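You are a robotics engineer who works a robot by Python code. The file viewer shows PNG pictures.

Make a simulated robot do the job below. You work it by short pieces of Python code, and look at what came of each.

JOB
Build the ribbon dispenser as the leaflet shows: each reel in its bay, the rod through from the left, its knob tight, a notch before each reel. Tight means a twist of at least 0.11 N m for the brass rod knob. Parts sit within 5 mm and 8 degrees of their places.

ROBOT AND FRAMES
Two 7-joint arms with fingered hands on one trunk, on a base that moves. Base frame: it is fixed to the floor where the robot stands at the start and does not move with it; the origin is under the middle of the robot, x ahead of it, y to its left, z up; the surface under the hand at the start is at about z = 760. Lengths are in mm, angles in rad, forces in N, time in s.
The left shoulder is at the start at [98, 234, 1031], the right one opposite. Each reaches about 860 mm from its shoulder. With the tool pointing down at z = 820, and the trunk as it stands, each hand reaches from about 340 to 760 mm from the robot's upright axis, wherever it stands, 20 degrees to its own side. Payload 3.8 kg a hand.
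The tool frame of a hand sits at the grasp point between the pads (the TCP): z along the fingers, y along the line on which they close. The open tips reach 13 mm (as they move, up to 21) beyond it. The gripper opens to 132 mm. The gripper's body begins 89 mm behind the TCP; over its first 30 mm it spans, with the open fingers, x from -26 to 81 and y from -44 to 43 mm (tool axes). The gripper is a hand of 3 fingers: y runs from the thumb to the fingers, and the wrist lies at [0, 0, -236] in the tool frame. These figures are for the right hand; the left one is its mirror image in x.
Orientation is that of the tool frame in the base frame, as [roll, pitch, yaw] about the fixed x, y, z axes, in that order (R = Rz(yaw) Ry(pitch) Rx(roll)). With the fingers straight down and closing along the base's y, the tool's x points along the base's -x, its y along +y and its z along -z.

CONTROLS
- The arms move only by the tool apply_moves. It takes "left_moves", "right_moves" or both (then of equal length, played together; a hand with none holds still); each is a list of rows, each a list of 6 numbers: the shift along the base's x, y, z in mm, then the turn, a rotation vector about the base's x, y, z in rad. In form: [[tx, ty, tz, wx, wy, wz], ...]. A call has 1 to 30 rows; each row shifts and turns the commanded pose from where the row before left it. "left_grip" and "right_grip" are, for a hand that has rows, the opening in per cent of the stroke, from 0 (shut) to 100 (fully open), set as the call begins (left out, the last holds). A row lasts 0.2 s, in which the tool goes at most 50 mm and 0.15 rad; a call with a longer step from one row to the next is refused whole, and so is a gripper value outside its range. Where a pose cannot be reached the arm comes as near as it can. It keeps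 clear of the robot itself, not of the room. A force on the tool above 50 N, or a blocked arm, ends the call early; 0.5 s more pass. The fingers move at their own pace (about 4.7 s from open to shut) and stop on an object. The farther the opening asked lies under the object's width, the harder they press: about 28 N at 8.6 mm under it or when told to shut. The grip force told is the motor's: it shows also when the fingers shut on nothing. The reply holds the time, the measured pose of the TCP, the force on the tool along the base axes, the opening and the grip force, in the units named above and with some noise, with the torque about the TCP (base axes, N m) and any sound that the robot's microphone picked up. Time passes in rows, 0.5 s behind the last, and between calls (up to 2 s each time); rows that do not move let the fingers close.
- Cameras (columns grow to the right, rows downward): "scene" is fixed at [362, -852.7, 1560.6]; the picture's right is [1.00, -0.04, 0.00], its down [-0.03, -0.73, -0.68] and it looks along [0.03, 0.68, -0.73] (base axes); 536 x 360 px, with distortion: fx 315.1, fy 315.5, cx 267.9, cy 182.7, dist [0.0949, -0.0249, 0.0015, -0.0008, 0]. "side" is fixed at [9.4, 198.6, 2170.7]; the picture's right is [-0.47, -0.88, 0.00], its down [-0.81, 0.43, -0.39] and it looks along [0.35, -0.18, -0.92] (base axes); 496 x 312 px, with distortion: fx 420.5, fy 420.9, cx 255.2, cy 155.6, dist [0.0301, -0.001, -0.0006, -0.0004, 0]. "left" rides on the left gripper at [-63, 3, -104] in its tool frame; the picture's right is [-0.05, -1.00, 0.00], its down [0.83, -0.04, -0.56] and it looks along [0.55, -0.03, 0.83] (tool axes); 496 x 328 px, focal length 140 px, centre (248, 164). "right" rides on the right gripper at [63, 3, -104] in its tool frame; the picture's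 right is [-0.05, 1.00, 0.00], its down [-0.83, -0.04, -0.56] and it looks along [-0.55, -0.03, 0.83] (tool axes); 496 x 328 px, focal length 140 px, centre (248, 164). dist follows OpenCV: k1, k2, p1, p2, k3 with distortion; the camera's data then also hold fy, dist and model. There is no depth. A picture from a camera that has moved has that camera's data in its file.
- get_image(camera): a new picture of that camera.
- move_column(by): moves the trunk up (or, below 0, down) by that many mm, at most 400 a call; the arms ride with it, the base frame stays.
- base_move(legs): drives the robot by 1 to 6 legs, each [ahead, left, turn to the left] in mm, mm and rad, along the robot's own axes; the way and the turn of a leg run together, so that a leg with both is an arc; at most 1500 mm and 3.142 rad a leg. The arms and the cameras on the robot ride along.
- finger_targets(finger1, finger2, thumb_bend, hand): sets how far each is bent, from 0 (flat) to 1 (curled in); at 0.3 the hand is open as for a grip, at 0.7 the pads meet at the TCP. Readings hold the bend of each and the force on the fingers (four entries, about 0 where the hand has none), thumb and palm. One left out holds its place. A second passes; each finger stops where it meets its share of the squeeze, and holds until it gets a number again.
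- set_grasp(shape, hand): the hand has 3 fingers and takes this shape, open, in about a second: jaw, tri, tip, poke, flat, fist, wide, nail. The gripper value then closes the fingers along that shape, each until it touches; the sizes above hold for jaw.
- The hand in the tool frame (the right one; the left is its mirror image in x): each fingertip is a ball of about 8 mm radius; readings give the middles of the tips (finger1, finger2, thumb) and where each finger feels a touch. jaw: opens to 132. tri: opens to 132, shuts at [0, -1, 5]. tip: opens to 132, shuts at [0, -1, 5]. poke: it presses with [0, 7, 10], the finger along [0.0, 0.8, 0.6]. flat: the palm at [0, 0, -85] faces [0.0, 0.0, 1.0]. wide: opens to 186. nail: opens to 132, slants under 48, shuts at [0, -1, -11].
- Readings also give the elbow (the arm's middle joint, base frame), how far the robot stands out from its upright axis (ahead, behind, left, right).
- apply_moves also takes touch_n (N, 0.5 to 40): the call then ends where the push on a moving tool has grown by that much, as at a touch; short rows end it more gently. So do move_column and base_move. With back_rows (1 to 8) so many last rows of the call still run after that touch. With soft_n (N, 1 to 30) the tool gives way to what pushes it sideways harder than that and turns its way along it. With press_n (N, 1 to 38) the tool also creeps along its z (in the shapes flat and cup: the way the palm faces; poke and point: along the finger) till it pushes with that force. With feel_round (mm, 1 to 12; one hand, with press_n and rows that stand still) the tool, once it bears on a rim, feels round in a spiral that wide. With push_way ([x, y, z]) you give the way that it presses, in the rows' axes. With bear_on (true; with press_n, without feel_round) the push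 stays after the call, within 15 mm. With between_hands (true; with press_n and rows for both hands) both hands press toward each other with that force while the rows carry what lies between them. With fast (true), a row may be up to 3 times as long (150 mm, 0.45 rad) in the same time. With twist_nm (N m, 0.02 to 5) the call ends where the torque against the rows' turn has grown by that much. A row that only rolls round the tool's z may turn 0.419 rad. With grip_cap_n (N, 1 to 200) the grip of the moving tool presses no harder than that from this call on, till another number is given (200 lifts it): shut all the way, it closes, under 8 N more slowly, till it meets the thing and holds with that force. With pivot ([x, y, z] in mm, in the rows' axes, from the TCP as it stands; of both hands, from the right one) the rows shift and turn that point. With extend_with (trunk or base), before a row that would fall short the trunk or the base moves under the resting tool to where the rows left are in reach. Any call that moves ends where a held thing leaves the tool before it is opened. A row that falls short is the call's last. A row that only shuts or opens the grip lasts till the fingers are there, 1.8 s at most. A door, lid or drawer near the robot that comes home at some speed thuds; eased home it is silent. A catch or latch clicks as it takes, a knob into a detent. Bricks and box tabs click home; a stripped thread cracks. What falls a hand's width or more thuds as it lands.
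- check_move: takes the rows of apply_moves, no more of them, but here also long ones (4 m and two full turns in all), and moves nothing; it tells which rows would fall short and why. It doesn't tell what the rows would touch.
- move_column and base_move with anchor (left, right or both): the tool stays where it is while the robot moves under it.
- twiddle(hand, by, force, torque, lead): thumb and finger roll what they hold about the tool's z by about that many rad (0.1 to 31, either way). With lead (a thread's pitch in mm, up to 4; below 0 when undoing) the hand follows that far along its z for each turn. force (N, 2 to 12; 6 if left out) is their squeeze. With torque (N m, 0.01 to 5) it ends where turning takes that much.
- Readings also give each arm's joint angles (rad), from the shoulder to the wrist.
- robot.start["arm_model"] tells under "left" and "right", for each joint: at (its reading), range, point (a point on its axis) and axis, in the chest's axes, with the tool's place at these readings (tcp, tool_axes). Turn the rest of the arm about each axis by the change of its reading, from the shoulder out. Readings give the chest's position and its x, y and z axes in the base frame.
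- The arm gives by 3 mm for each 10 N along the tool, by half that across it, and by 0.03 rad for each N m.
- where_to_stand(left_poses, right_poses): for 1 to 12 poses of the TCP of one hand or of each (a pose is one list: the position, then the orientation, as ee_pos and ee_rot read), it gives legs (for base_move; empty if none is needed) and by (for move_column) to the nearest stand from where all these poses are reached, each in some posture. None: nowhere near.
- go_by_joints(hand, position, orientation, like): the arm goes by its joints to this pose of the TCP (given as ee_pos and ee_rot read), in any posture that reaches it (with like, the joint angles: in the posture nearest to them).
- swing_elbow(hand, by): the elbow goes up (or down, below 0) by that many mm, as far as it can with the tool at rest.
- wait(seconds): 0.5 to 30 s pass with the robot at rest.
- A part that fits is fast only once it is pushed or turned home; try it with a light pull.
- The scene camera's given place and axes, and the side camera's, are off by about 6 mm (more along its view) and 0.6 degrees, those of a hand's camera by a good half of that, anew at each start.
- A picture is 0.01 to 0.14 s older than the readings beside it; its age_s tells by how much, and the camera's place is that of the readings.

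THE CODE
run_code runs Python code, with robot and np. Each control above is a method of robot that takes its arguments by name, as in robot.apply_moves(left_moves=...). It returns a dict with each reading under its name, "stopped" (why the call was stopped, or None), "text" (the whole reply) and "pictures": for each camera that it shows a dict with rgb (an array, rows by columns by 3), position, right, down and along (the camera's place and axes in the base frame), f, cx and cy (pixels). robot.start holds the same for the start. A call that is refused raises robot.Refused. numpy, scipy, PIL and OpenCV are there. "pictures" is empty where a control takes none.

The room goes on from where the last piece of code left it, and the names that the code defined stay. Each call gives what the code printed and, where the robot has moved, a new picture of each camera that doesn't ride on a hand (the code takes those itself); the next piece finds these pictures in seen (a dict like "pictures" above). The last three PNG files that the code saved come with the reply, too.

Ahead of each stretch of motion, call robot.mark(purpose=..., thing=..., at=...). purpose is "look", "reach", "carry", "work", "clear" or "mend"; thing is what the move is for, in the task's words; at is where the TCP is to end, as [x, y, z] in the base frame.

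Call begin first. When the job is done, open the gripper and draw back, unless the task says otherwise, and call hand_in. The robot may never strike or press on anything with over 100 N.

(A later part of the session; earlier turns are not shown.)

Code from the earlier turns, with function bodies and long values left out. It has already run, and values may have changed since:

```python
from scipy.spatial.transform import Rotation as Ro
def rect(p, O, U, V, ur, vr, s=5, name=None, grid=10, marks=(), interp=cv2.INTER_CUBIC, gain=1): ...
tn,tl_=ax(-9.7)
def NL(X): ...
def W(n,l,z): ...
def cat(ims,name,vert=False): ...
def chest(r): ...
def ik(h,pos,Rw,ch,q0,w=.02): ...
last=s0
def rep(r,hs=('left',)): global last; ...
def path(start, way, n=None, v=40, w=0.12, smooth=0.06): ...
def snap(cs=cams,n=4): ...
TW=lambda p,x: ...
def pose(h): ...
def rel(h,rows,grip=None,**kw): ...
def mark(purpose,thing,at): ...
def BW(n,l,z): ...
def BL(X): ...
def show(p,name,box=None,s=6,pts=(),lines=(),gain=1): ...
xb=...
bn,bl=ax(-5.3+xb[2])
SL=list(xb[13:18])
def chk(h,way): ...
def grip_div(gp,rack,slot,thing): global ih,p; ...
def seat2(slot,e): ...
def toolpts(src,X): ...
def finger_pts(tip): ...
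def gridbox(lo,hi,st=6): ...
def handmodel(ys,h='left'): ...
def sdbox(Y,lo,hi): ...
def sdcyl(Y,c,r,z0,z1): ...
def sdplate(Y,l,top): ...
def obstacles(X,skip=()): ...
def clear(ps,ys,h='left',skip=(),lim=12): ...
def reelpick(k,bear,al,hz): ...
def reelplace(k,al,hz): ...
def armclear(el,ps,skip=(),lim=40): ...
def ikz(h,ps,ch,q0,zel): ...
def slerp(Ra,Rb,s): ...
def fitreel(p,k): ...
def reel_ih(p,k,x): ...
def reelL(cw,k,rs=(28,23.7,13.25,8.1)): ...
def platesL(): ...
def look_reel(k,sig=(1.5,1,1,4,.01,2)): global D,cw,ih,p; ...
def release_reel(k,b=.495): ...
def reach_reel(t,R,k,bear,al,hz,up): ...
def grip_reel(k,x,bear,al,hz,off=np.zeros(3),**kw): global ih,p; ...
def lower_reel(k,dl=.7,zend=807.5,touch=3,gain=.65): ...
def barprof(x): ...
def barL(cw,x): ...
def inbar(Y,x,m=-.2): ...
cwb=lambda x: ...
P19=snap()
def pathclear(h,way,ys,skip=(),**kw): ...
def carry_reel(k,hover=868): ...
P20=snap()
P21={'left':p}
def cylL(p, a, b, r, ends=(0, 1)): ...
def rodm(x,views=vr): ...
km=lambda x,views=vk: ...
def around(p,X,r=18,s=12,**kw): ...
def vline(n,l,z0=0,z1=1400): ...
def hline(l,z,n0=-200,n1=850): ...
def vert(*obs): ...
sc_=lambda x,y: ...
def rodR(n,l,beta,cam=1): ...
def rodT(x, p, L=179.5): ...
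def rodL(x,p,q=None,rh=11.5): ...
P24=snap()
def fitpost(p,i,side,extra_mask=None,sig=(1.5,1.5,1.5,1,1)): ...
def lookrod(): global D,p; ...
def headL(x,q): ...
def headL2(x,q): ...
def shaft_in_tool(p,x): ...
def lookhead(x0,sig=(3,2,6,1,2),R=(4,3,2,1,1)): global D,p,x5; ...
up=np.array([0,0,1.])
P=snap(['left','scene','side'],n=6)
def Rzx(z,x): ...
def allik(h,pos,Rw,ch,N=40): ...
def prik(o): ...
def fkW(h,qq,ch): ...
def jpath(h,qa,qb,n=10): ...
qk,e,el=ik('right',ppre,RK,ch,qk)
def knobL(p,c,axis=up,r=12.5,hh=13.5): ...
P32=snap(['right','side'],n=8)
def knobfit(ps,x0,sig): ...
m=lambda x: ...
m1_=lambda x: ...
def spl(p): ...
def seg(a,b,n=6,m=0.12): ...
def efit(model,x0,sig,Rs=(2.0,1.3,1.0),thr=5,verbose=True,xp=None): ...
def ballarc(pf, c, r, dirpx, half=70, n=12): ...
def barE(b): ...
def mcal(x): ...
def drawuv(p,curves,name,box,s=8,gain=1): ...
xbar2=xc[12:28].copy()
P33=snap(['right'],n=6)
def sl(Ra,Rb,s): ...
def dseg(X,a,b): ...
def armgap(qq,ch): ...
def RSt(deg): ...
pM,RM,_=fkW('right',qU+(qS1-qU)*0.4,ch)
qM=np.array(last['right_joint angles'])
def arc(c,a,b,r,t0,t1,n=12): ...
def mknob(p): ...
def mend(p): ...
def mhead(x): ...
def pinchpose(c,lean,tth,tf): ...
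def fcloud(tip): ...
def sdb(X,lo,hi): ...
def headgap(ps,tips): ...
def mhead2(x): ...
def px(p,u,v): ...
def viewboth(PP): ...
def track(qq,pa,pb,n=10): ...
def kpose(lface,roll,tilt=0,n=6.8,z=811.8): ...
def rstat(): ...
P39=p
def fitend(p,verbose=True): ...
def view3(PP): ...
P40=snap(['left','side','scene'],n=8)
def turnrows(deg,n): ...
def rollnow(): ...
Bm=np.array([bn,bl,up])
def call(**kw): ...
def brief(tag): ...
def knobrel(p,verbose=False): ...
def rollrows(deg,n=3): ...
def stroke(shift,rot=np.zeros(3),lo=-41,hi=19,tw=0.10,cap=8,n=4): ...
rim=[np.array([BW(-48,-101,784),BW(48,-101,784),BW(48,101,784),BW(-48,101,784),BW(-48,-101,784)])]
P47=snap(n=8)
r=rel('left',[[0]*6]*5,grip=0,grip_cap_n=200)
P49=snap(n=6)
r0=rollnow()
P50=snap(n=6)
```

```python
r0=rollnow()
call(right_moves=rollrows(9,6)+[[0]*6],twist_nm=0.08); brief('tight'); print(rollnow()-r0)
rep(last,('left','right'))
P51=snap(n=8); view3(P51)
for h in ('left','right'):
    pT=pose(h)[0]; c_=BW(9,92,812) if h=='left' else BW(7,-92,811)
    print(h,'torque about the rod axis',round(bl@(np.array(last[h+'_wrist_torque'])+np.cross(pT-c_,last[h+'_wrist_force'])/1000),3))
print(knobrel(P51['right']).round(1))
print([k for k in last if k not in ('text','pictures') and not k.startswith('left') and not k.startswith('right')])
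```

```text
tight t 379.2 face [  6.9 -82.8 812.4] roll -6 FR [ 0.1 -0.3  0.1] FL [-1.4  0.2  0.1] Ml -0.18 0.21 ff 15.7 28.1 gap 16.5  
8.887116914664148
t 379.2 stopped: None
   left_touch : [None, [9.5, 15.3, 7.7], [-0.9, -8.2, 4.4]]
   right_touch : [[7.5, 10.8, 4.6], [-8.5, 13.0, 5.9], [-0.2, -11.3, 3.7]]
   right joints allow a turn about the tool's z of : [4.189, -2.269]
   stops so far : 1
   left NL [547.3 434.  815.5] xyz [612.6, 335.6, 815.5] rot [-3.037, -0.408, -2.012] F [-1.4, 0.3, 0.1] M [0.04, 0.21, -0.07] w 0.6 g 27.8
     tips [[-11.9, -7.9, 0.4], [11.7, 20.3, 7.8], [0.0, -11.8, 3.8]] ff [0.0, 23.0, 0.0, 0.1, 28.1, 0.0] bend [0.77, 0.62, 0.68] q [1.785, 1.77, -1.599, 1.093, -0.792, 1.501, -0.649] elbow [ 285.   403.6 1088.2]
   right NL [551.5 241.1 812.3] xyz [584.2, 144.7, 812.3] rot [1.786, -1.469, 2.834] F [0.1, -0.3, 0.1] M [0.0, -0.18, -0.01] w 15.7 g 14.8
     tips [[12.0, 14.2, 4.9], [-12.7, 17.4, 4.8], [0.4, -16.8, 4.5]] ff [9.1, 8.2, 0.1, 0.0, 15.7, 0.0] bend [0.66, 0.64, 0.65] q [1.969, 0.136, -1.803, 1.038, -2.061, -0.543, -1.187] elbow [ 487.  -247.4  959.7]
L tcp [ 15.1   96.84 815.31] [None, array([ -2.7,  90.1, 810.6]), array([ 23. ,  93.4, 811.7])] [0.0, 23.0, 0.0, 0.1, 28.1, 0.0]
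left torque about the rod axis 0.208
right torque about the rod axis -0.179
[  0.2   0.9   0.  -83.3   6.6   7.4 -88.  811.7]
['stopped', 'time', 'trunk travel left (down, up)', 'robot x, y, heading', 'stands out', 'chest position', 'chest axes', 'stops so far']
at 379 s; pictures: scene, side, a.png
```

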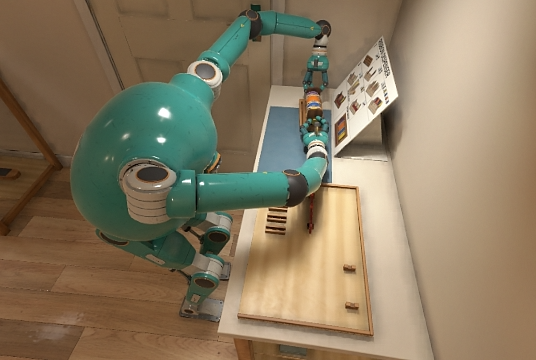

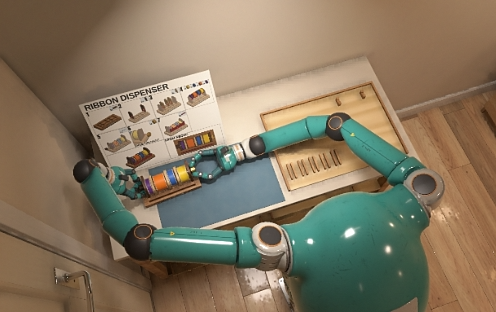

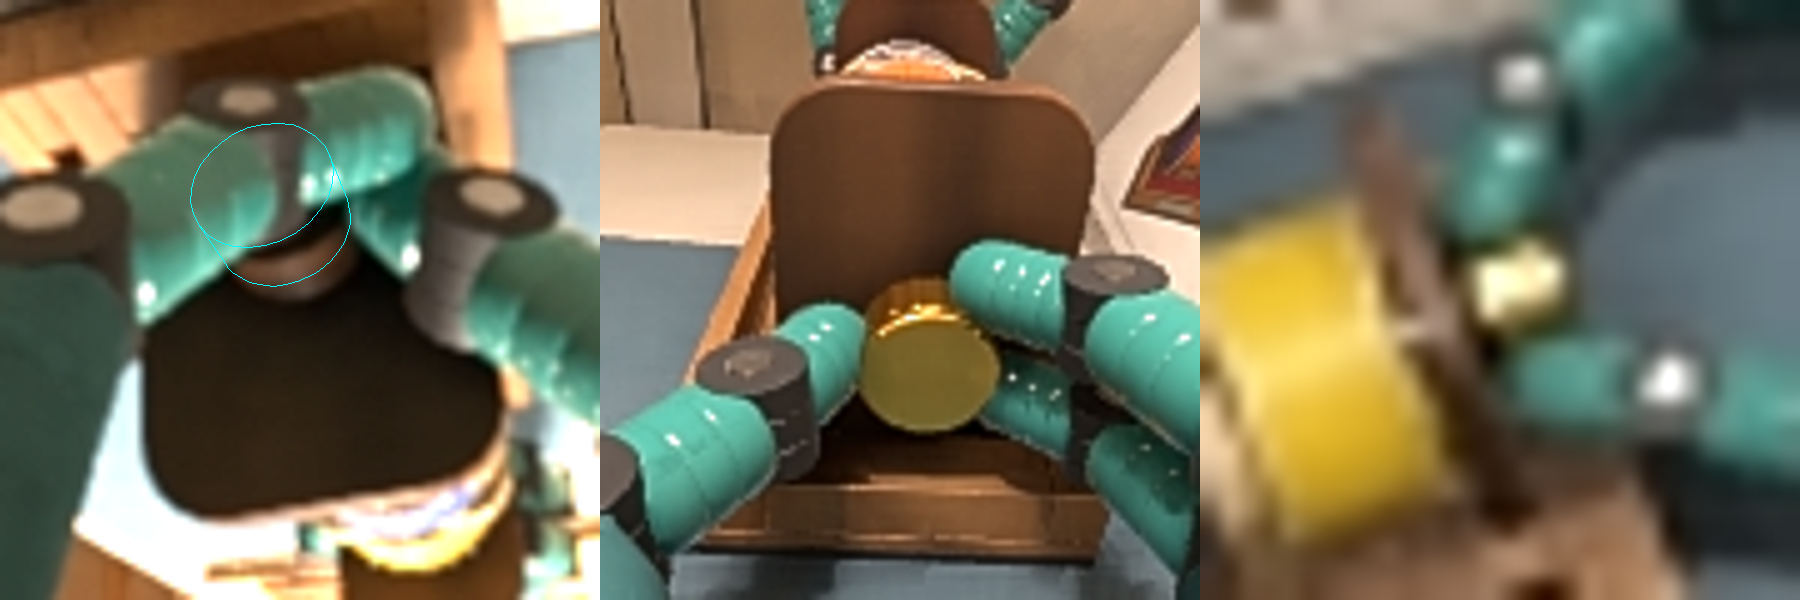

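```python
pR,RR=pose('right'); ch=chest(last)
wayR=[(BW(6,-118,815),RSt(4)),(BW(4,-165,835),RSt(14))]
qq=np.array(last['right_joint angles']); pa=(pR,RR)
for w_ in wayR:
    qq,o=track(qq,pa,w_,5); print(o); pa=w_
rm=[[0]*6]*4+[list(x) for x in path((pR,RR),wayR,n=9)]
dL=1.5*bl-2.5*bn
lm=[[0]*6]*4+[list(dL/4)+[0,0,0]]*4+[[0]*6]*5
print(robot.check_move(right_moves=rm)['text'][:100])
mark('clear','knob',wayR[-1][0])
r=robot.apply_moves(left_moves=lm,right_moves=rm,right_grip=24); rep(r,('left','right'))
P52=snap(n=8); view3(P52); print(armgap(np.array(last['right_joint angles']),chest(last)))
show(P52['right'],'b.png',(188,60,308,200),8,gain=1.2)
```

```text
[[961.0, 16.8], [964.0, 17.2], [967.0, 17.7], [971.0, 18.2], [974.0, 18.8]]
[[986.0, 25.3], [998.0, 32.1], [1011.0, 38.9], [1025.0, 45.9], [1039.0, 54.3]]
every row is in reach
right fingertips at the last pose, as now bent (base frame): [[592.0, 82.0, 84
t 383.0 stopped: None
   left_touch : [None, [9.9, 16.3, 6.5], [0.1, -7.3, 3.5]]
   left joints allow a turn about the tool's z of : [2.269, -3.665]
   right joints allow a turn about the tool's z of : [4.189, -2.618]
   stops so far : 1
   left NL [546.4 435.2 815. ] xyz [611.9, 336.9, 815.0] rot [-3.034, -0.405, -2.015] F [-0.8, 0.1, 0.3] M [-0.01, 0.03, -0.02] w 1.0 g 27.6
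     tips [[-11.9, -7.9, 0.4], [11.7, 20.3, 7.8], [0.0, -11.8, 3.8]] ff [0.1, 21.5, 0.0, 0.0, 27.5, 0.0] bend [0.77, 0.62, 0.68] q [1.784, 1.778, -1.597, 1.105, -0.791, 1.492, -0.651] elbow [ 281.   408.9 1088.4]
   right NL [555.1 171.7 835.9] xyz [576.1, 75.7, 835.9] rot [-3.115, -1.329, 1.446] F [0.1, -0.2, 0.1] M [-0.01, 0.0, -0.03] w 30.9 g 0.0
     tips [[12.2, 24.4, 4.5], [-12.1, 23.6, 5.0], [0.5, -25.5, 5.3]] ff [0.0, 0.1, 0.1, 0.0, 0.0, 0.0] bend [0.6, 0.6, 0.61] q [2.145, 0.408, -1.85, 1.438, -1.993, -0.318, -1.075] elbow [ 518.8 -313.4 1038.1]
L tcp [ 14.29  97.69 815.18] [None, array([ -4.5,  91.4, 811.5]), array([ 21.1,  94. , 812.8])] [0.1, 21.5, 0.0, 0.0, 27.5, 0.0]
[np.float64(52.6), np.float64(70.5)]
at 383 s; pictures: scene, side, a.png, b.png
```

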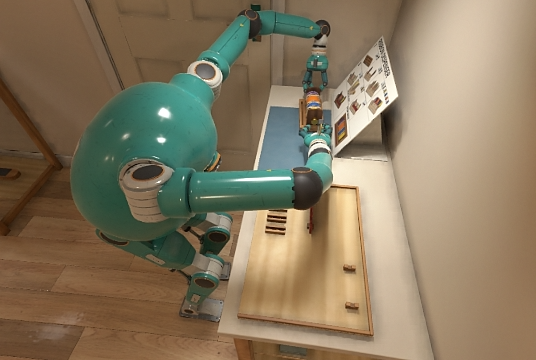

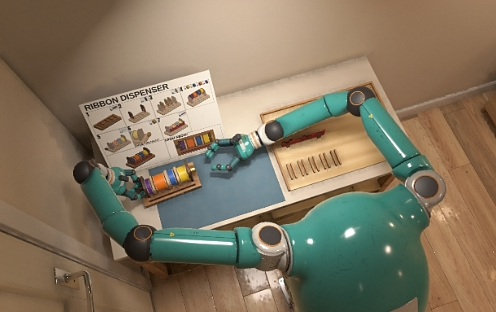

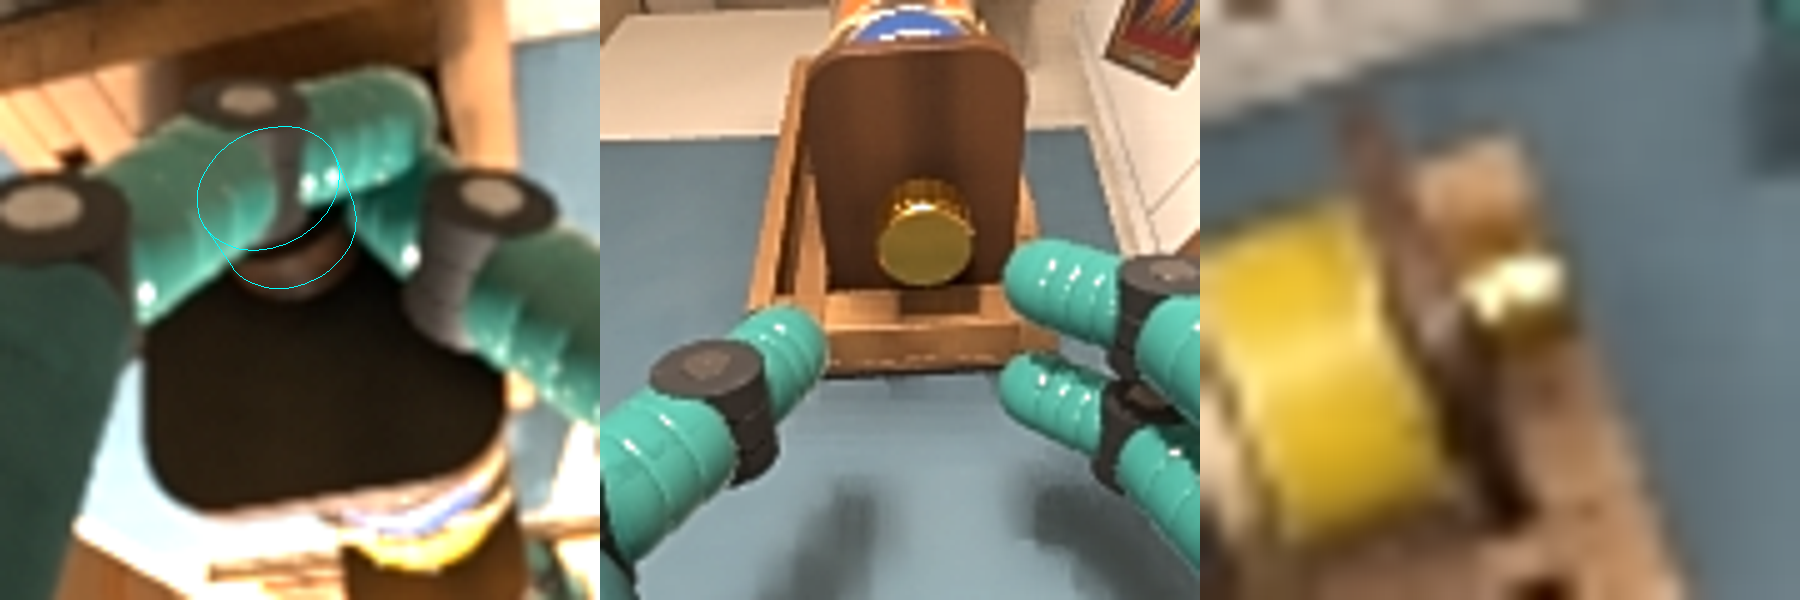

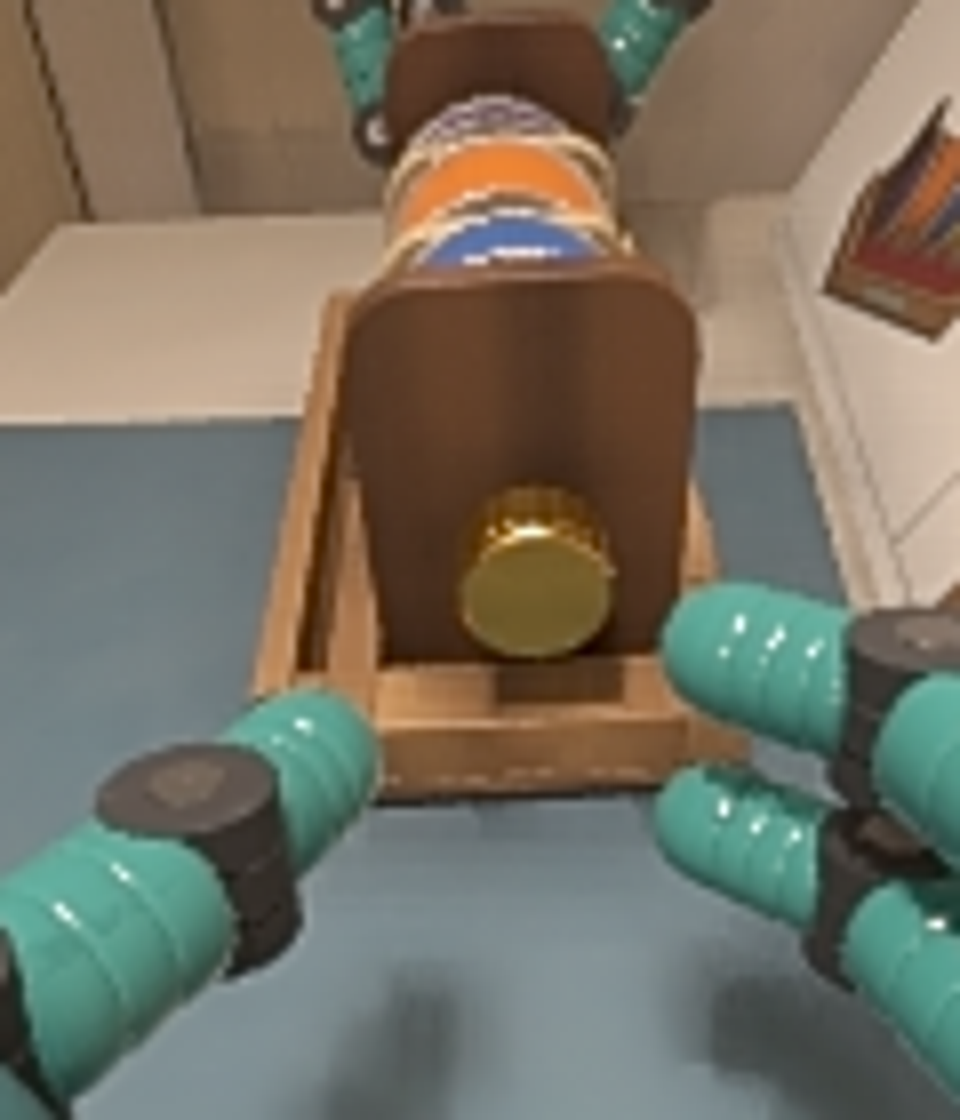

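```python
ps=P52['side']
def topL(i,dl=0,th=3.7,z=855): return [np.array([BW(6.1+s*20,SL[i]+0.7+dl+e*th,z) for s,e in [(-1,-1),(1,-1),(1,1),(-1,1),(-1,-1)]])]
ims=[]
for PP in (P24,P,P52):
    if 'side' in PP: ims.append(around(PP['side'],BW(6,80,835),r=14,s=20,lines=topL(0)+rim))
cat(ims,'a.png')
ims=[]
for PP in (P24,P,P52):
    if 'side' in PP: ims.append(around(PP['side'],BW(6,-85,835),r=14,s=20,lines=topL(4)+rim+list(cylL(PP['side'],BW(6.5,-83,812),BW(6.5,-97,812),12.5))))
cat(ims,'b.png')
print(xbar2)
print(xb)
```

```text
[ 557.743 -167.24     0.003  805.418  793.766    2.716   82.625   72.64    54.476   43.861    3.882   -7.     -30.124  -41.878  -73.251  -83.032]
[  0.035   0.743  -0.132 784.195  47.721 100.776 -36.864   2.542   0.19   82.925   6.102  29.181   4.075  78.728  49.858  -0.859 -35.635 -78.275]
at 383 s; pictures: a.png, b.png
```

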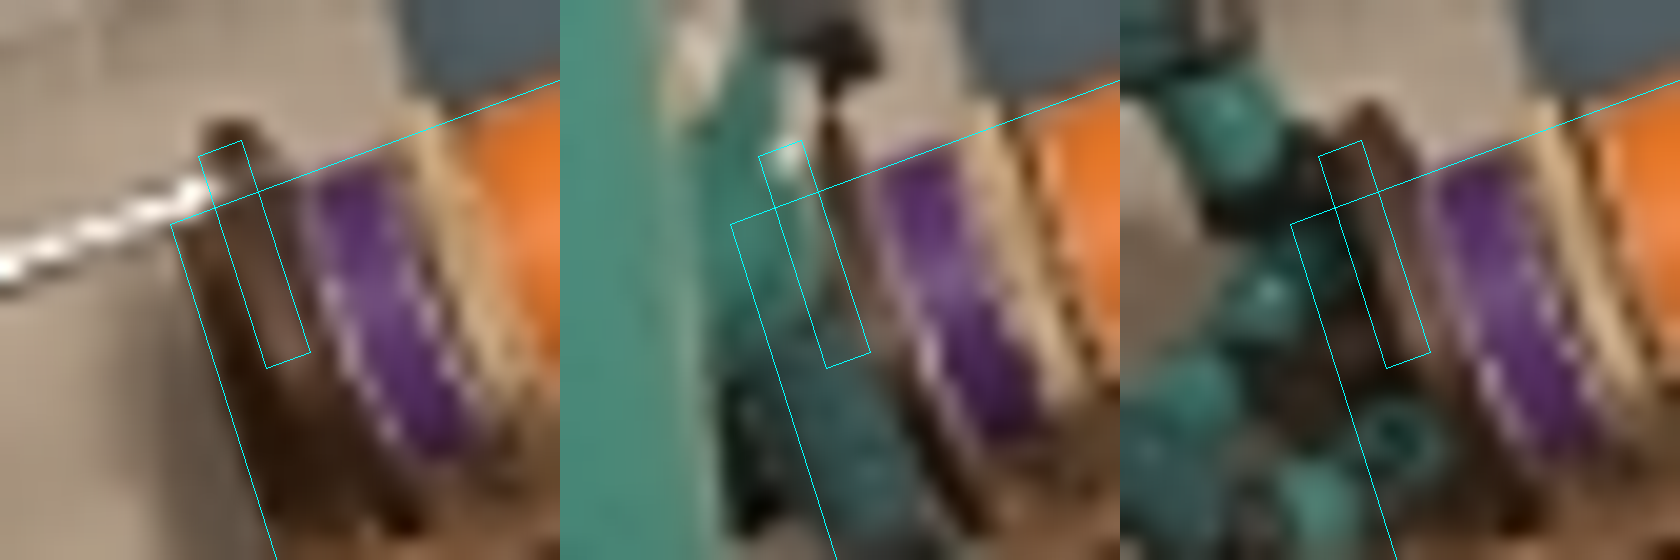

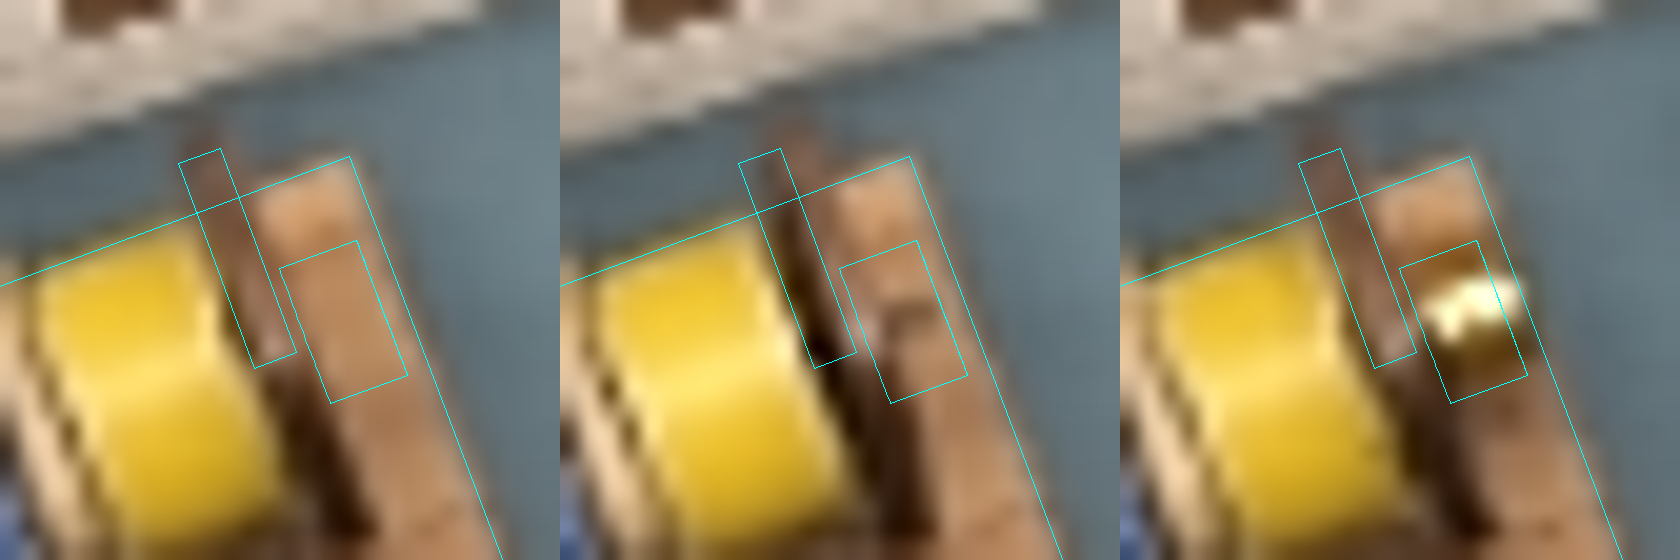

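```python
ims=[]
for p_ in (P39,P40['right'],P47['right']):
    ims.append(rect(p_,BW(0,0,783.3),-bl,bn,(-105,105),(-52,-18),s=8,grid=10))
print(type(ims[0]))
cat(ims,'a.png',vert=True)
ims=[]
for p_ in (P32['right'],P33['right']):
    ims.append(rect(p_,W(560.4,-167.2,0),-tl_,up,(-95,95),(760,812),s=8,grid=10,gain=1.5))
for PP in (P19,P20,P21):
    if 'left' in PP: print(NL(PP['left']['tcp'])); ims.append(rect(PP['left'],W(555,-168.2,0),-tl_,up,(-95,95),(760,812),s=8,grid=10,gain=1.3))
cat(ims[:4],'b.png',vert=True)
```

```text
<class 'PIL.Image.Image'>
[ 619.  -109.6  821.1]
[ 660.3 -209.8  820.4]
[ 658.2 -207.9  788.4]
at 383 s; pictures: a.png, b.png
```

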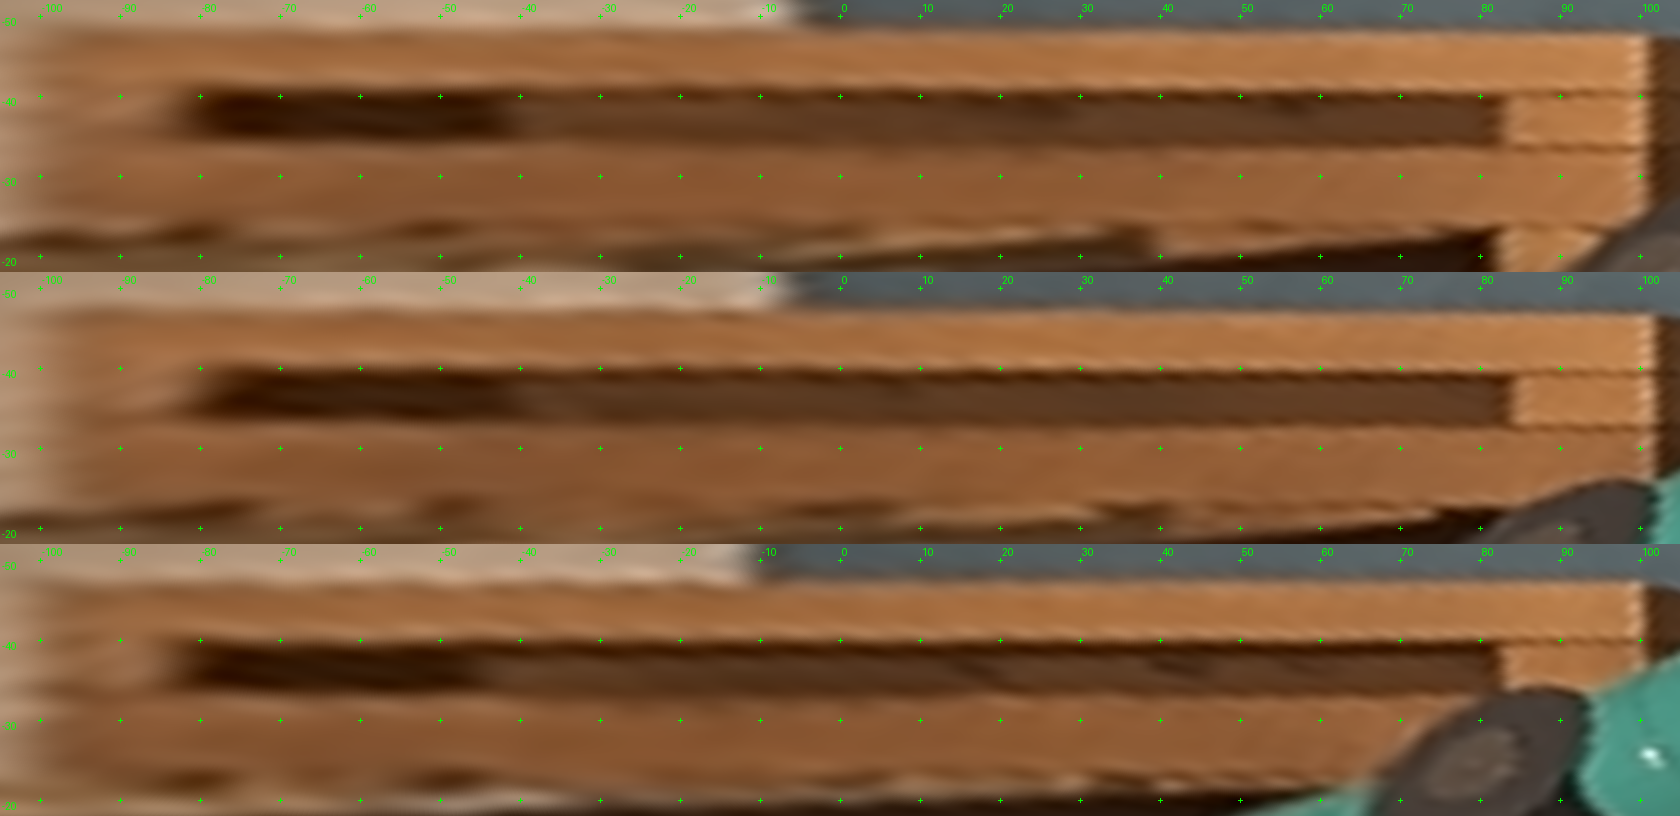

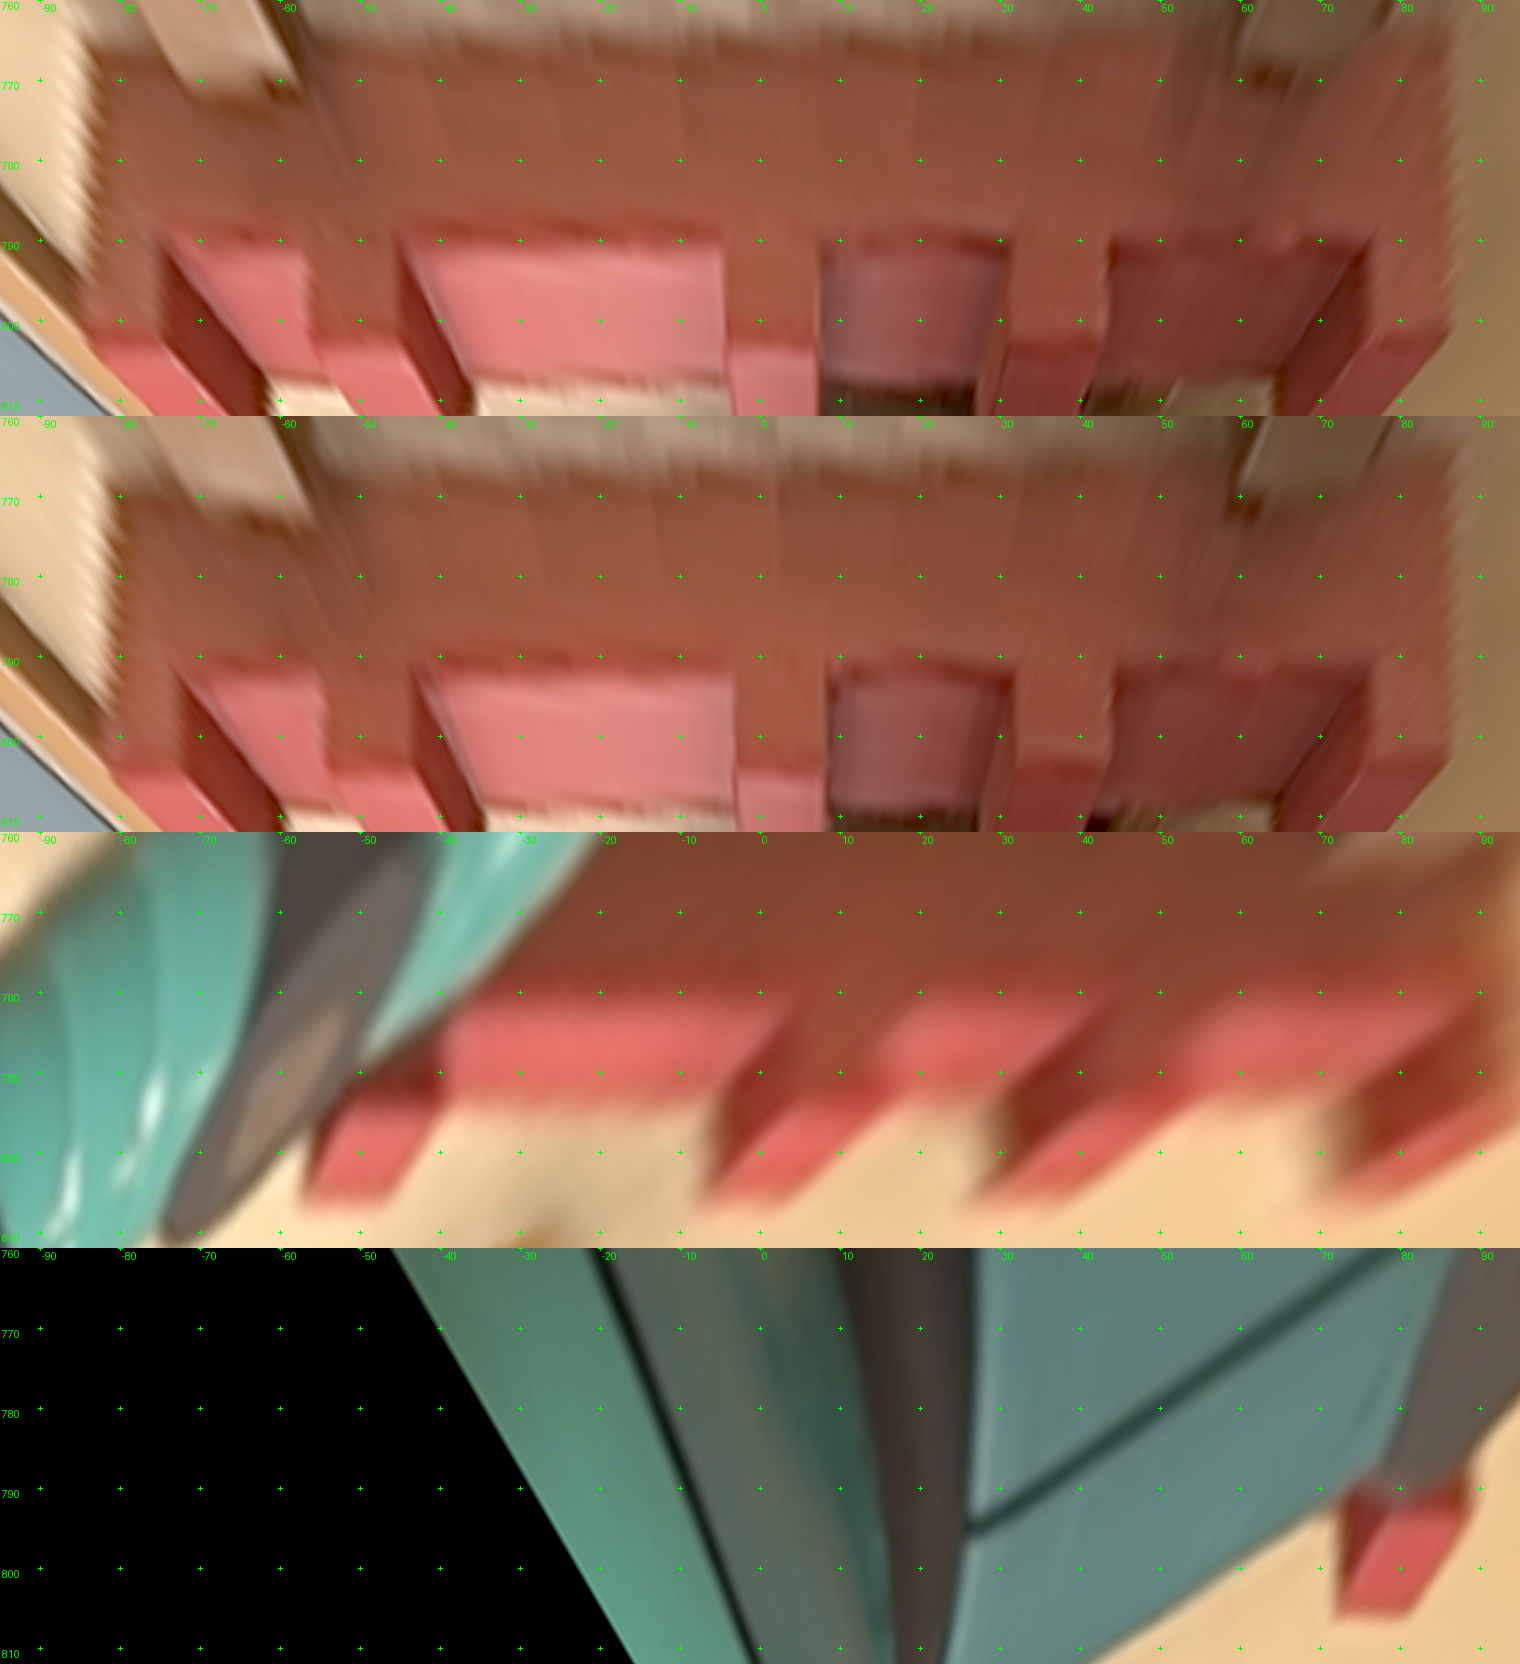

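```python
ch=chest(last); qR=np.array(last['right_joint angles'])
Rpk=Rzx(-up*np.cos(0.5)+tl_*np.sin(0.5),tn)
for ppk in (W(470,-400,930),):
    qP,e,el=ik('right',ppk,Rpk,ch,qk); print(qP.round(2),e,NL(el))
    for s in np.linspace(0,1,11):
        qq=qR+(qP-qR)*s; p_,R_,pts=fkW('right',qq,ch)
        print(round(s,1),NL(p_).round(0),'el',NL(pts[3]).round(0),'wr',NL(pts[5]).round(0),armgap(qq,ch)[0],clear((p_,R_),(24,24,25),'right',lim=30))
def barpinch(c,u,lean=6,pitch=0):
    # c: middle of the pinch; u: unit vector along the bar, to the left
    tth=np.array([0.1,-27.8,4.0]); tf=np.array([11.9,29.4,5.2])
    ey=(tf-tth)/np.linalg.norm(tf-tth); ez=up-ey*(up@ey); ez/=np.linalg.norm(ez); Ft=np.column_stack([np.cross(ey,ez),ey,ez])
    n_=np.cross(u,up); a=np.radians(lean); wy=-u; wz=-np.cos(a)*up+np.sin(a)*n_; Fw=np.column_stack([np.cross(wy,wz),wy,wz])
    R_=Fw@Ft.T; return c-R_@((tth+tf)/2),R_
gB=barpinch(W(557.7,-167.7-19,801),tl_); gS=barpinch(BW(-37,0.9-19,801.5),bl)
ontray={'bar'}
print(clear(gS,(25,29.4,27.8),'left',lim=15),clear(gS,(36,36,36),'left',lim=15),clear(gB,(36,36,36),'left',skip=('bar',),lim=15))
pL,RL=pose('left')
wayL=[(pL+12*bl+8*up,RL),(pL+20*bl+60*up-15*bn,sl(RL,gB[1],0.08)),(W(470,380,915),sl(RL,gB[1],0.3)),(W(480,100,905),sl(RL,gB[1],0.7)),(gB[0]+[0,0,60]+40*tl_-10*tn,sl(RL,gB[1],0.97)),(gB[0]+[0,0,24],gB[1])]
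print(chk('left',wayL))
qq=np.array(last['left_joint angles'])
for pp_,Rw in wayL+[gB,(gB[0]+[0,0,60],gB[1]),(gS[0]+[0,0,40],gS[1]),gS]:
    qq,e,el=ik('left',pp_,Rw,ch,qq); print(qq.round(2),round(e,2),NL(el).round(0),NL(pp_-236*Rw[:,2]).round(0))
```

```text
[ 2.22  2.06 -1.49  2.23 -0.85  1.3  -0.94] 0.09684246166103902 [ 220.7 -677.1 1118.4]
0.0 [554. 172. 834.] el [ 516. -313. 1035.] wr [571. -57. 891.] 52.6 []
0.1 [624. 115. 842.] el [ 520. -364. 1052.] wr [ 598. -107.  920.] 71.9 [(6.2, 'f2', 'leaflet'), (12.9, 'f1', 'leaflet')]
0.2 [675.  47. 851.] el [ 515. -414. 1068.] wr [ 616. -159.  949.] 92.6 []
0.3 [706. -25. 859.] el [ 501. -464. 1083.] wr [ 626. -213.  979.] 115.0 []
0.4 [716. -98. 867.] el [ 479. -511. 1096.] wr [ 627. -266. 1009.] 131.7 []
0.5 [ 708. -168.  876.] el [ 450. -554. 1107.] wr [ 618. -317. 1037.] 139.1 []
0.6 [ 683. -232.  886.] el [ 413. -592. 1116.] wr [ 602. -366. 1063.] 145.2 []
0.7 [ 644. -288.  896.] el [ 371. -624. 1121.] wr [ 578. -411. 1087.] 163.6 []
0.8 [ 594. -334.  907.] el [ 324. -650. 1123.] wr [ 547. -451. 1107.] 192.1 []
0.9 [ 535. -372.  918.] el [ 273. -667. 1122.] wr [ 511. -486. 1124.] 226.6 []
1.0 [ 470. -400.  930.] el [ 221. -677. 1118.] wr [ 470. -513. 1138.] 264.7 []
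[(8.7, 'f2', 'plate3'), (8.9, 'th', 'plate2'), (9.9, 'th', 'base'), (10.1, 'f2', 'base'), (11.3, 'f1', 'base'), (14.5, 'f2', 'plate4')] [(9.9, 'th', 'base'), (10.1, 'f2', 'base'), (12.7, 'f1', 'base'), (12.9, 'th', 'plate1'), (12.9, 'th', 'plate2'), (13.5, 'f2', 'plate3'), (14.0, 'f2', 'plate4')] []
left hand would fall short: row 5, 6 (row 5: the arm would meet the other arm; short by 105.0 mm and 0.175 rad; the last pose is in reach with the trunk moved by 100.0 mm; with extend_with the robot looks for a place from which the rows are in reach)
left fingertips at the last pose, as now bent (base frame): [[503.0, -263.0, 827.0], [516.0, -298.0, 823.0], [516.0, -263.0, 826.0]]
False
[ 1.79  1.76 -1.59  1.03 -0.79  1.54 -0.69] 0.01 [ 284.  406. 1088.] [ 546.  542. 1039.]
[ 1.87  1.86 -1.53  1.1  -0.86  1.62 -0.5 ] 0.02 [ 257.  410. 1105.] [ 523.  545. 1093.]
[ 1.88  2.2  -1.39  1.71 -0.91  1.48  0.16] 0.06 [ 152.  409. 1133.] [ 447.  455. 1137.]
[ 2.14  1.74 -1.26  2.4  -1.26  1.37  2.02] 0.15 [ 294.  393. 1125.] [ 446.  135. 1136.]
[ 2.31  0.76 -1.45  1.89 -1.43  1.42  2.92] 0.07 [ 490.  160. 1127.] [ 515. -137. 1099.]
[ 2.28  0.61 -1.49  1.75 -1.48  1.39  2.96] 0.01 [ 501.  115. 1106.] [ 527. -180. 1064.]
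[ 2.25  0.6  -1.52  1.75 -1.52  1.36  2.98] 0.0 [ 503.  114. 1093.] [ 527. -180. 1040.]
[ 2.33  0.63 -1.45  1.73 -1.42  1.44  2.94] 0.01 [ 496.  117. 1124.] [ 527. -180. 1100.]
[ 2.16  2.07 -1.67  2.09 -1.4   1.34  1.88] 0.09 [ 192.  416. 1114.] [ 473.  320. 1080.]
[ 2.1   2.04 -1.75  2.1  -1.46  1.21  1.89] 0.01 [ 199.  416. 1112.] [ 473.  320. 1040.]
at 383 s; pictures: scene, side
```

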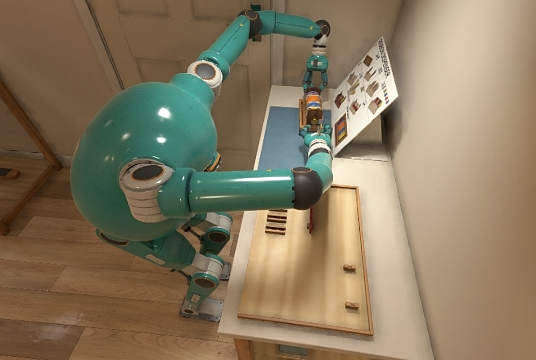

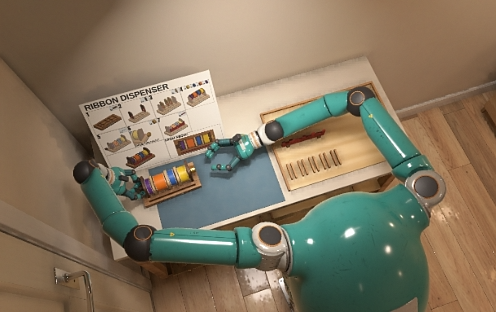

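```python
def barpinch(c,u,lean=9):
    tth=np.array([0.1,-27.8,4.0]); tf=np.array([-11.9,29.4,5.2])
    ey=(tf-tth)/np.linalg.norm(tf-tth); ez=up-ey*(up@ey); ez/=np.linalg.norm(ez); Ft=np.column_stack([np.cross(ey,ez),ey,ez])
    n_=np.cross(u,up); a=np.radians(lean); wy=u; wz=-np.cos(a)*up+np.sin(a)*n_; Fw=np.column_stack([np.cross(wy,wz),wy,wz])
    R_=Fw@Ft.T; return c-R_@((tth+tf)/2),R_
gB=barpinch(W(557.7,-167.7-19,801),tl_); gS=barpinch(BW(-37,0.9-19,801.5),bl)
print(clear(gS,(29.4,20,27.8),'left',lim=15),clear(gS,(36,36,36),'left',lim=15),clear(gB,(36,36,36),'left',skip=('bar',),lim=15))
wayL=[(pL+12*bl+8*up,RL),(pL+20*bl+62*up-10*bn,sl(RL,gB[1],0.08)),(W(500,390,915),sl(RL,gB[1],0.3)),(W(510,100,900),sl(RL,gB[1],0.7)),(gB[0]+[0,0,55]+40*tl_-8*tn,sl(RL,gB[1],0.97)),(gB[0]+[0,0,22],gB[1])]
qq=np.array(last['left_joint angles'])
for pp_,Rw in wayL+[gB,(gB[0]+[0,0,60],gB[1]),(gS[0]+[0,0,40],gS[1]),gS]:
    qq,e,el=ik('left',pp_,Rw,ch,qq); print(qq.round(2),round(e,2),NL(el).round(0),NL(pp_-236*Rw[:,2]).round(0))
print(pathclear('left',wayL,(36,36,36)))
pM2=W(540,10,885); qP,e,el=ik('right',pM2,RM,ch,qM); print(qP.round(2),e)
for s in np.linspace(0,1,6):
    qq=qR+(qP-qR)*s; p_,R_,pts=fkW('right',qq,ch)
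    print(round(s,1),NL(p_).round(0),armgap(qq,ch)[0],clear((p_,R_),(24,24,25),'right',lim=40))
wayR=[(W(500,-200,915),sl(RM,Rpk,0.5)),(W(480,-390,930),Rpk)]
qq=qP
for pp_,Rw in wayR:
    qq,e,el=ik('right',pp_,Rw,ch,qq); print(qq.round(2),round(e,2),NL(el).round(0),NL(pp_-236*Rw[:,2]).round(0))
```

```text
[(8.2, 'th', 'plate4'), (8.6, 'th', 'plate3'), (8.8, 'f1', 'plate2'), (9.7, 'f2', 'base'), (9.9, 'th', 'base'), (10.1, 'f1', 'base')] [(6.7, 'th', 'plate4'), (10.0, 'f1', 'base'), (10.0, 'th', 'base'), (11.7, 'f2', 'base'), (12.5, 'th', 'plate3'), (13.7, 'f1', 'plate2')] []
[ 1.79  1.76 -1.59  1.03 -0.79  1.54 -0.69] 0.01 [ 284.  406. 1088.] [ 546.  542. 1039.]
[ 1.89  1.82 -1.53  1.05 -0.91  1.66 -0.71] 0.01 [ 270.  407. 1103.] [ 537.  541. 1096.]
[ 1.97  2.02 -1.42  1.55 -1.02  1.63 -0.62] 0.04 [ 206.  413. 1122.] [ 502.  453. 1142.]
[ 2.16  1.59 -1.32  2.23 -1.25  1.47  0.07] 0.06 [ 337.  374. 1123.] [ 496.  121. 1135.]
[ 2.3   0.71 -1.44  1.87 -1.48  1.48  0.3 ] 0.04 [ 494.  146. 1120.] [ 509. -151. 1093.]
[ 2.28  0.57 -1.48  1.75 -1.54  1.45  0.29] 0.01 [ 502.  102. 1101.] [ 514. -194. 1060.]
[ 2.24  0.56 -1.51  1.75 -1.58  1.42  0.3 ] 0.0 [ 504.  101. 1089.] [ 514. -194. 1038.]
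[ 2.33  0.59 -1.44  1.73 -1.48  1.5   0.26] 0.01 [ 497.  104. 1121.] [ 514. -194. 1098.]
[ 2.16  2.09 -1.66  2.16 -1.47  1.31 -0.79] 0.1 [ 186.  416. 1114.] [ 461.  305. 1078.]
[ 2.09  2.06 -1.74  2.17 -1.55  1.19 -0.76] 0.01 [ 194.  416. 1113.] [ 461.  305. 1038.]
[(0, 4.9, 'th', 'plate0'), (1, 2.2, 'th', 'plate0'), (2, 14.6, 'th', 'plate0'), (19, 16.0, 'f1', 'bar'), (20, 9.5, 'f1', 'bar')]
[(0, 4.9, 'th', 'plate0'), (1, 2.2, 'th', 'plate0'), (2, 14.6, 'th', 'plate0'), (19, 16.0, 'f1', 'bar'), (20, 9.5, 'f1', 'bar')]
[ 2.02  0.72 -1.15  1.89 -1.64  1.13 -0.39] 0.005000202928002028
0.0 [554. 172. 834.] 52.6 []
0.2 [568. 162. 840.] 82.4 []
0.4 [572. 141. 847.] 108.1 []
0.6 [567. 108. 857.] 121.2 []
0.8 [555.  64. 870.] 121.8 []
1.0 [540.  10. 885.] 131.3 []
[ 1.88  1.4  -0.98  2.29 -1.25  1.15 -0.43] 0.04 [ 409. -606. 1077.] [ 491. -321. 1118.]
[ 1.86  2.02 -1.13  2.21 -0.81  1.25 -0.94] 0.06 [ 234. -672. 1130.] [ 480. -503. 1137.]
at 383 s; pictures: none, as the robot has not moved
```

```python
mark('clear','knob',wayR[-1][0])
r=robot.go_by_joints(hand='right',position=[float(v) for v in pM2],orientation=[float(v) for v in Ro.from_matrix(RM).as_euler('xyz')],like=[float(v) for v in qP]); rep(r,('right',))
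mark('clear','rod',wayL[1][0])
r=robot.finger_targets(finger1=0.56,finger2=0.56,thumb_bend=0.668,hand='left'); rep(r,('left',))
assert max(last['left_finger forces'])<1.5
pL,RL=pose('left')
wayL=[(pL+14*bl+5*up,RL),(pL+22*bl+62*up-10*bn,sl(RL,gB[1],0.08)),(W(500,390,915),sl(RL,gB[1],0.3)),(W(510,100,905),sl(RL,gB[1],0.7)),(gB[0]+[0,0,75]+45*tl_-8*tn,sl(RL,gB[1],0.97)),(gB[0]+[0,0,40],gB[1])]
lm=[list(x) for x in path((pL,RL),wayL,n=30,smooth=0.012)]
rm=[list(x) for x in path(pose('right'),wayR,n=17)]+[[0]*6]*13
print(np.array([Bm@np.array(x[:3]) for x in lm[:7]]).cumsum(0).round(1), np.linalg.norm(np.array(lm)[:,:3],axis=1).max())
c_=robot.check_move(left_moves=lm,right_moves=rm); print(c_['text'][:300])
```

```text
t 385.7 stopped: None
   left_touch : [None, [9.9, 14.4, 6.5], [-0.1, -7.6, 3.9]]
   stops so far : 1
   right NL [539.8  10.  884.9] xyz [533.8, -81.1, 884.9] rot [-2.642, -0.319, 0.226] F [0.2, -0.9, 0.6] M [0.0, -0.03, 0.0] w 30.9 g 0.1
     tips [[12.2, 24.4, 4.5], [-12.1, 23.6, 5.0], [0.5, -25.5, 5.3]] ff [0.1, 0.0, 0.0, 0.0, 0.0, 0.0] bend [0.6, 0.6, 0.61] q [2.011, 0.712, -1.129, 1.89, -1.646, 1.148, -0.382] elbow [ 516.1 -413.6 1035.4]
t 387.0 stopped: None
   left_mean force : [-0.06, 0.67, -0.04]
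   left_touch : [None, None, [3.1, -6.6, 5.5]]
   right_mean force : [-0.17, -0.01, 0.02]
   stops so far : 1
   left NL [546.7 435.1 815.4] xyz [612.2, 336.8, 815.4] rot [-3.033, -0.405, -2.013] F [0.2, 0.6, 0.3] M [-0.02, -0.02, 0.01] w 28.3 g 0.2
     tips [[-12.7, 28.1, 4.3], [11.8, 28.9, 8.0], [-0.1, -13.6, 4.4]] ff [0.1, 0.0, 0.0, 0.0, 0.3, 0.0] bend [0.58, 0.57, 0.68] q [1.787, 1.782, -1.595, 1.105, -0.791, 1.496, -0.648] elbow [ 280.1  408.4 1088.1]
[[ -0.2   7.2   3.9]
 [ -2.5  15.8  19. ]
 [ -7.1  19.5  45.1]
 [-14.5  14.6  65.6]
 [-26.2  -3.8  77.2]
 [-38.1 -22.8  88.3]
 [-48.4 -42.9  97.8]] 26.93742080493956
every row is in reach
left fingertips at the last pose, as now bent (base frame): [[522.0, -250.0, 841.0], [499.0, -251.0, 835.0], [512.0, -292.0, 840.0]]
right fingertips at the last pose, as now bent (base frame): [[416.0, -485.0, 915.0], [392.0, -481.0, 915.0], [412.0, -441.0, 938.0]]
at 387 s; pictures: scene, side
```

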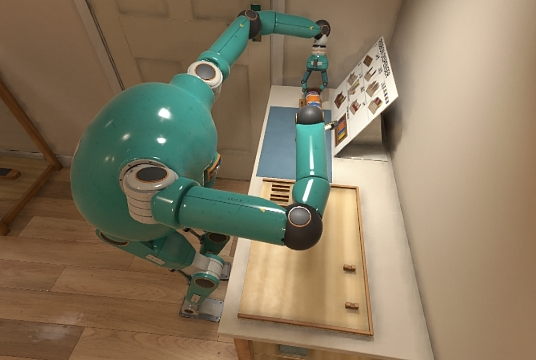

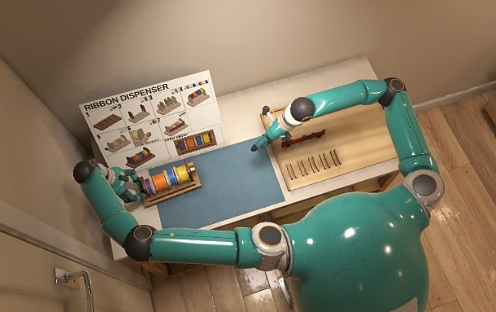

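```python
p1=pL+1.8*bn+0.8*bl
wayL[0]=(p1+14*bl+4*up,RL)
lm=[list(p1-pL)+[0,0,0]]+[list(x) for x in path((p1,RL),wayL,n=29,smooth=0.012)]
mark('reach','red bar',wayL[-1][0])
r=robot.apply_moves(left_moves=lm,right_moves=rm); rep(r,('left','right'))
P53=snap(n=8); p=P53['left']
show(p,'a.png',None,2.5,lines=barE(xbar2))
cat([around(P53['scene'],BW(6,0,812),r=30,s=13,lines=rim),around(P53['side'],BW(6,0,812),r=40,s=11,lines=rim+topL(0)+topL(4))],'c.png')
```

```text
t 393.3 stopped: None
   left joints allow a turn about the tool's z of : [3.142, -2.618]
   right joints allow a turn about the tool's z of : [4.538, -1.92]
   stops so far : 1
   left NL [ 550.1 -188.5  846.3] xyz [510.5, -278.5, 846.3] rot [-3.13, 0.159, -3.095] F [-0.2, -0.8, 0.3] M [0.01, -0.01, 0.01] w 30.1 g 0.1
     tips [[-12.2, 31.3, 5.2], [12.1, 30.7, 4.6], [-0.7, -12.7, 4.8]] ff [0.0, 0.1, 0.0, 0.0, 0.0, 0.0] bend [0.56, 0.56, 0.69] q [2.272, 0.571, -1.415, 1.749, -1.536, 1.511, 0.29] elbow [ 502.3  100.2 1101.5]
   right NL [ 479.7 -389.1  930.9] xyz [407.3, -464.4, 930.9] rot [-2.639, 0.003, -0.171] F [0.4, -0.1, -0.6] M [-0.02, -0.01, 0.04] w 30.9 g 0.1
     tips [[12.2, 24.4, 4.5], [-12.1, 23.6, 5.0], [0.5, -25.5, 5.3]] ff [0.1, 0.0, 0.0, 0.0, 0.1, 0.0] bend [0.6, 0.6, 0.61] q [1.588, 2.044, -0.871, 2.197, -0.764, 1.225, -0.97] elbow [ 231.3 -667.4 1135.2]
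at 393 s; pictures: scene, side, a.png, c.png
```

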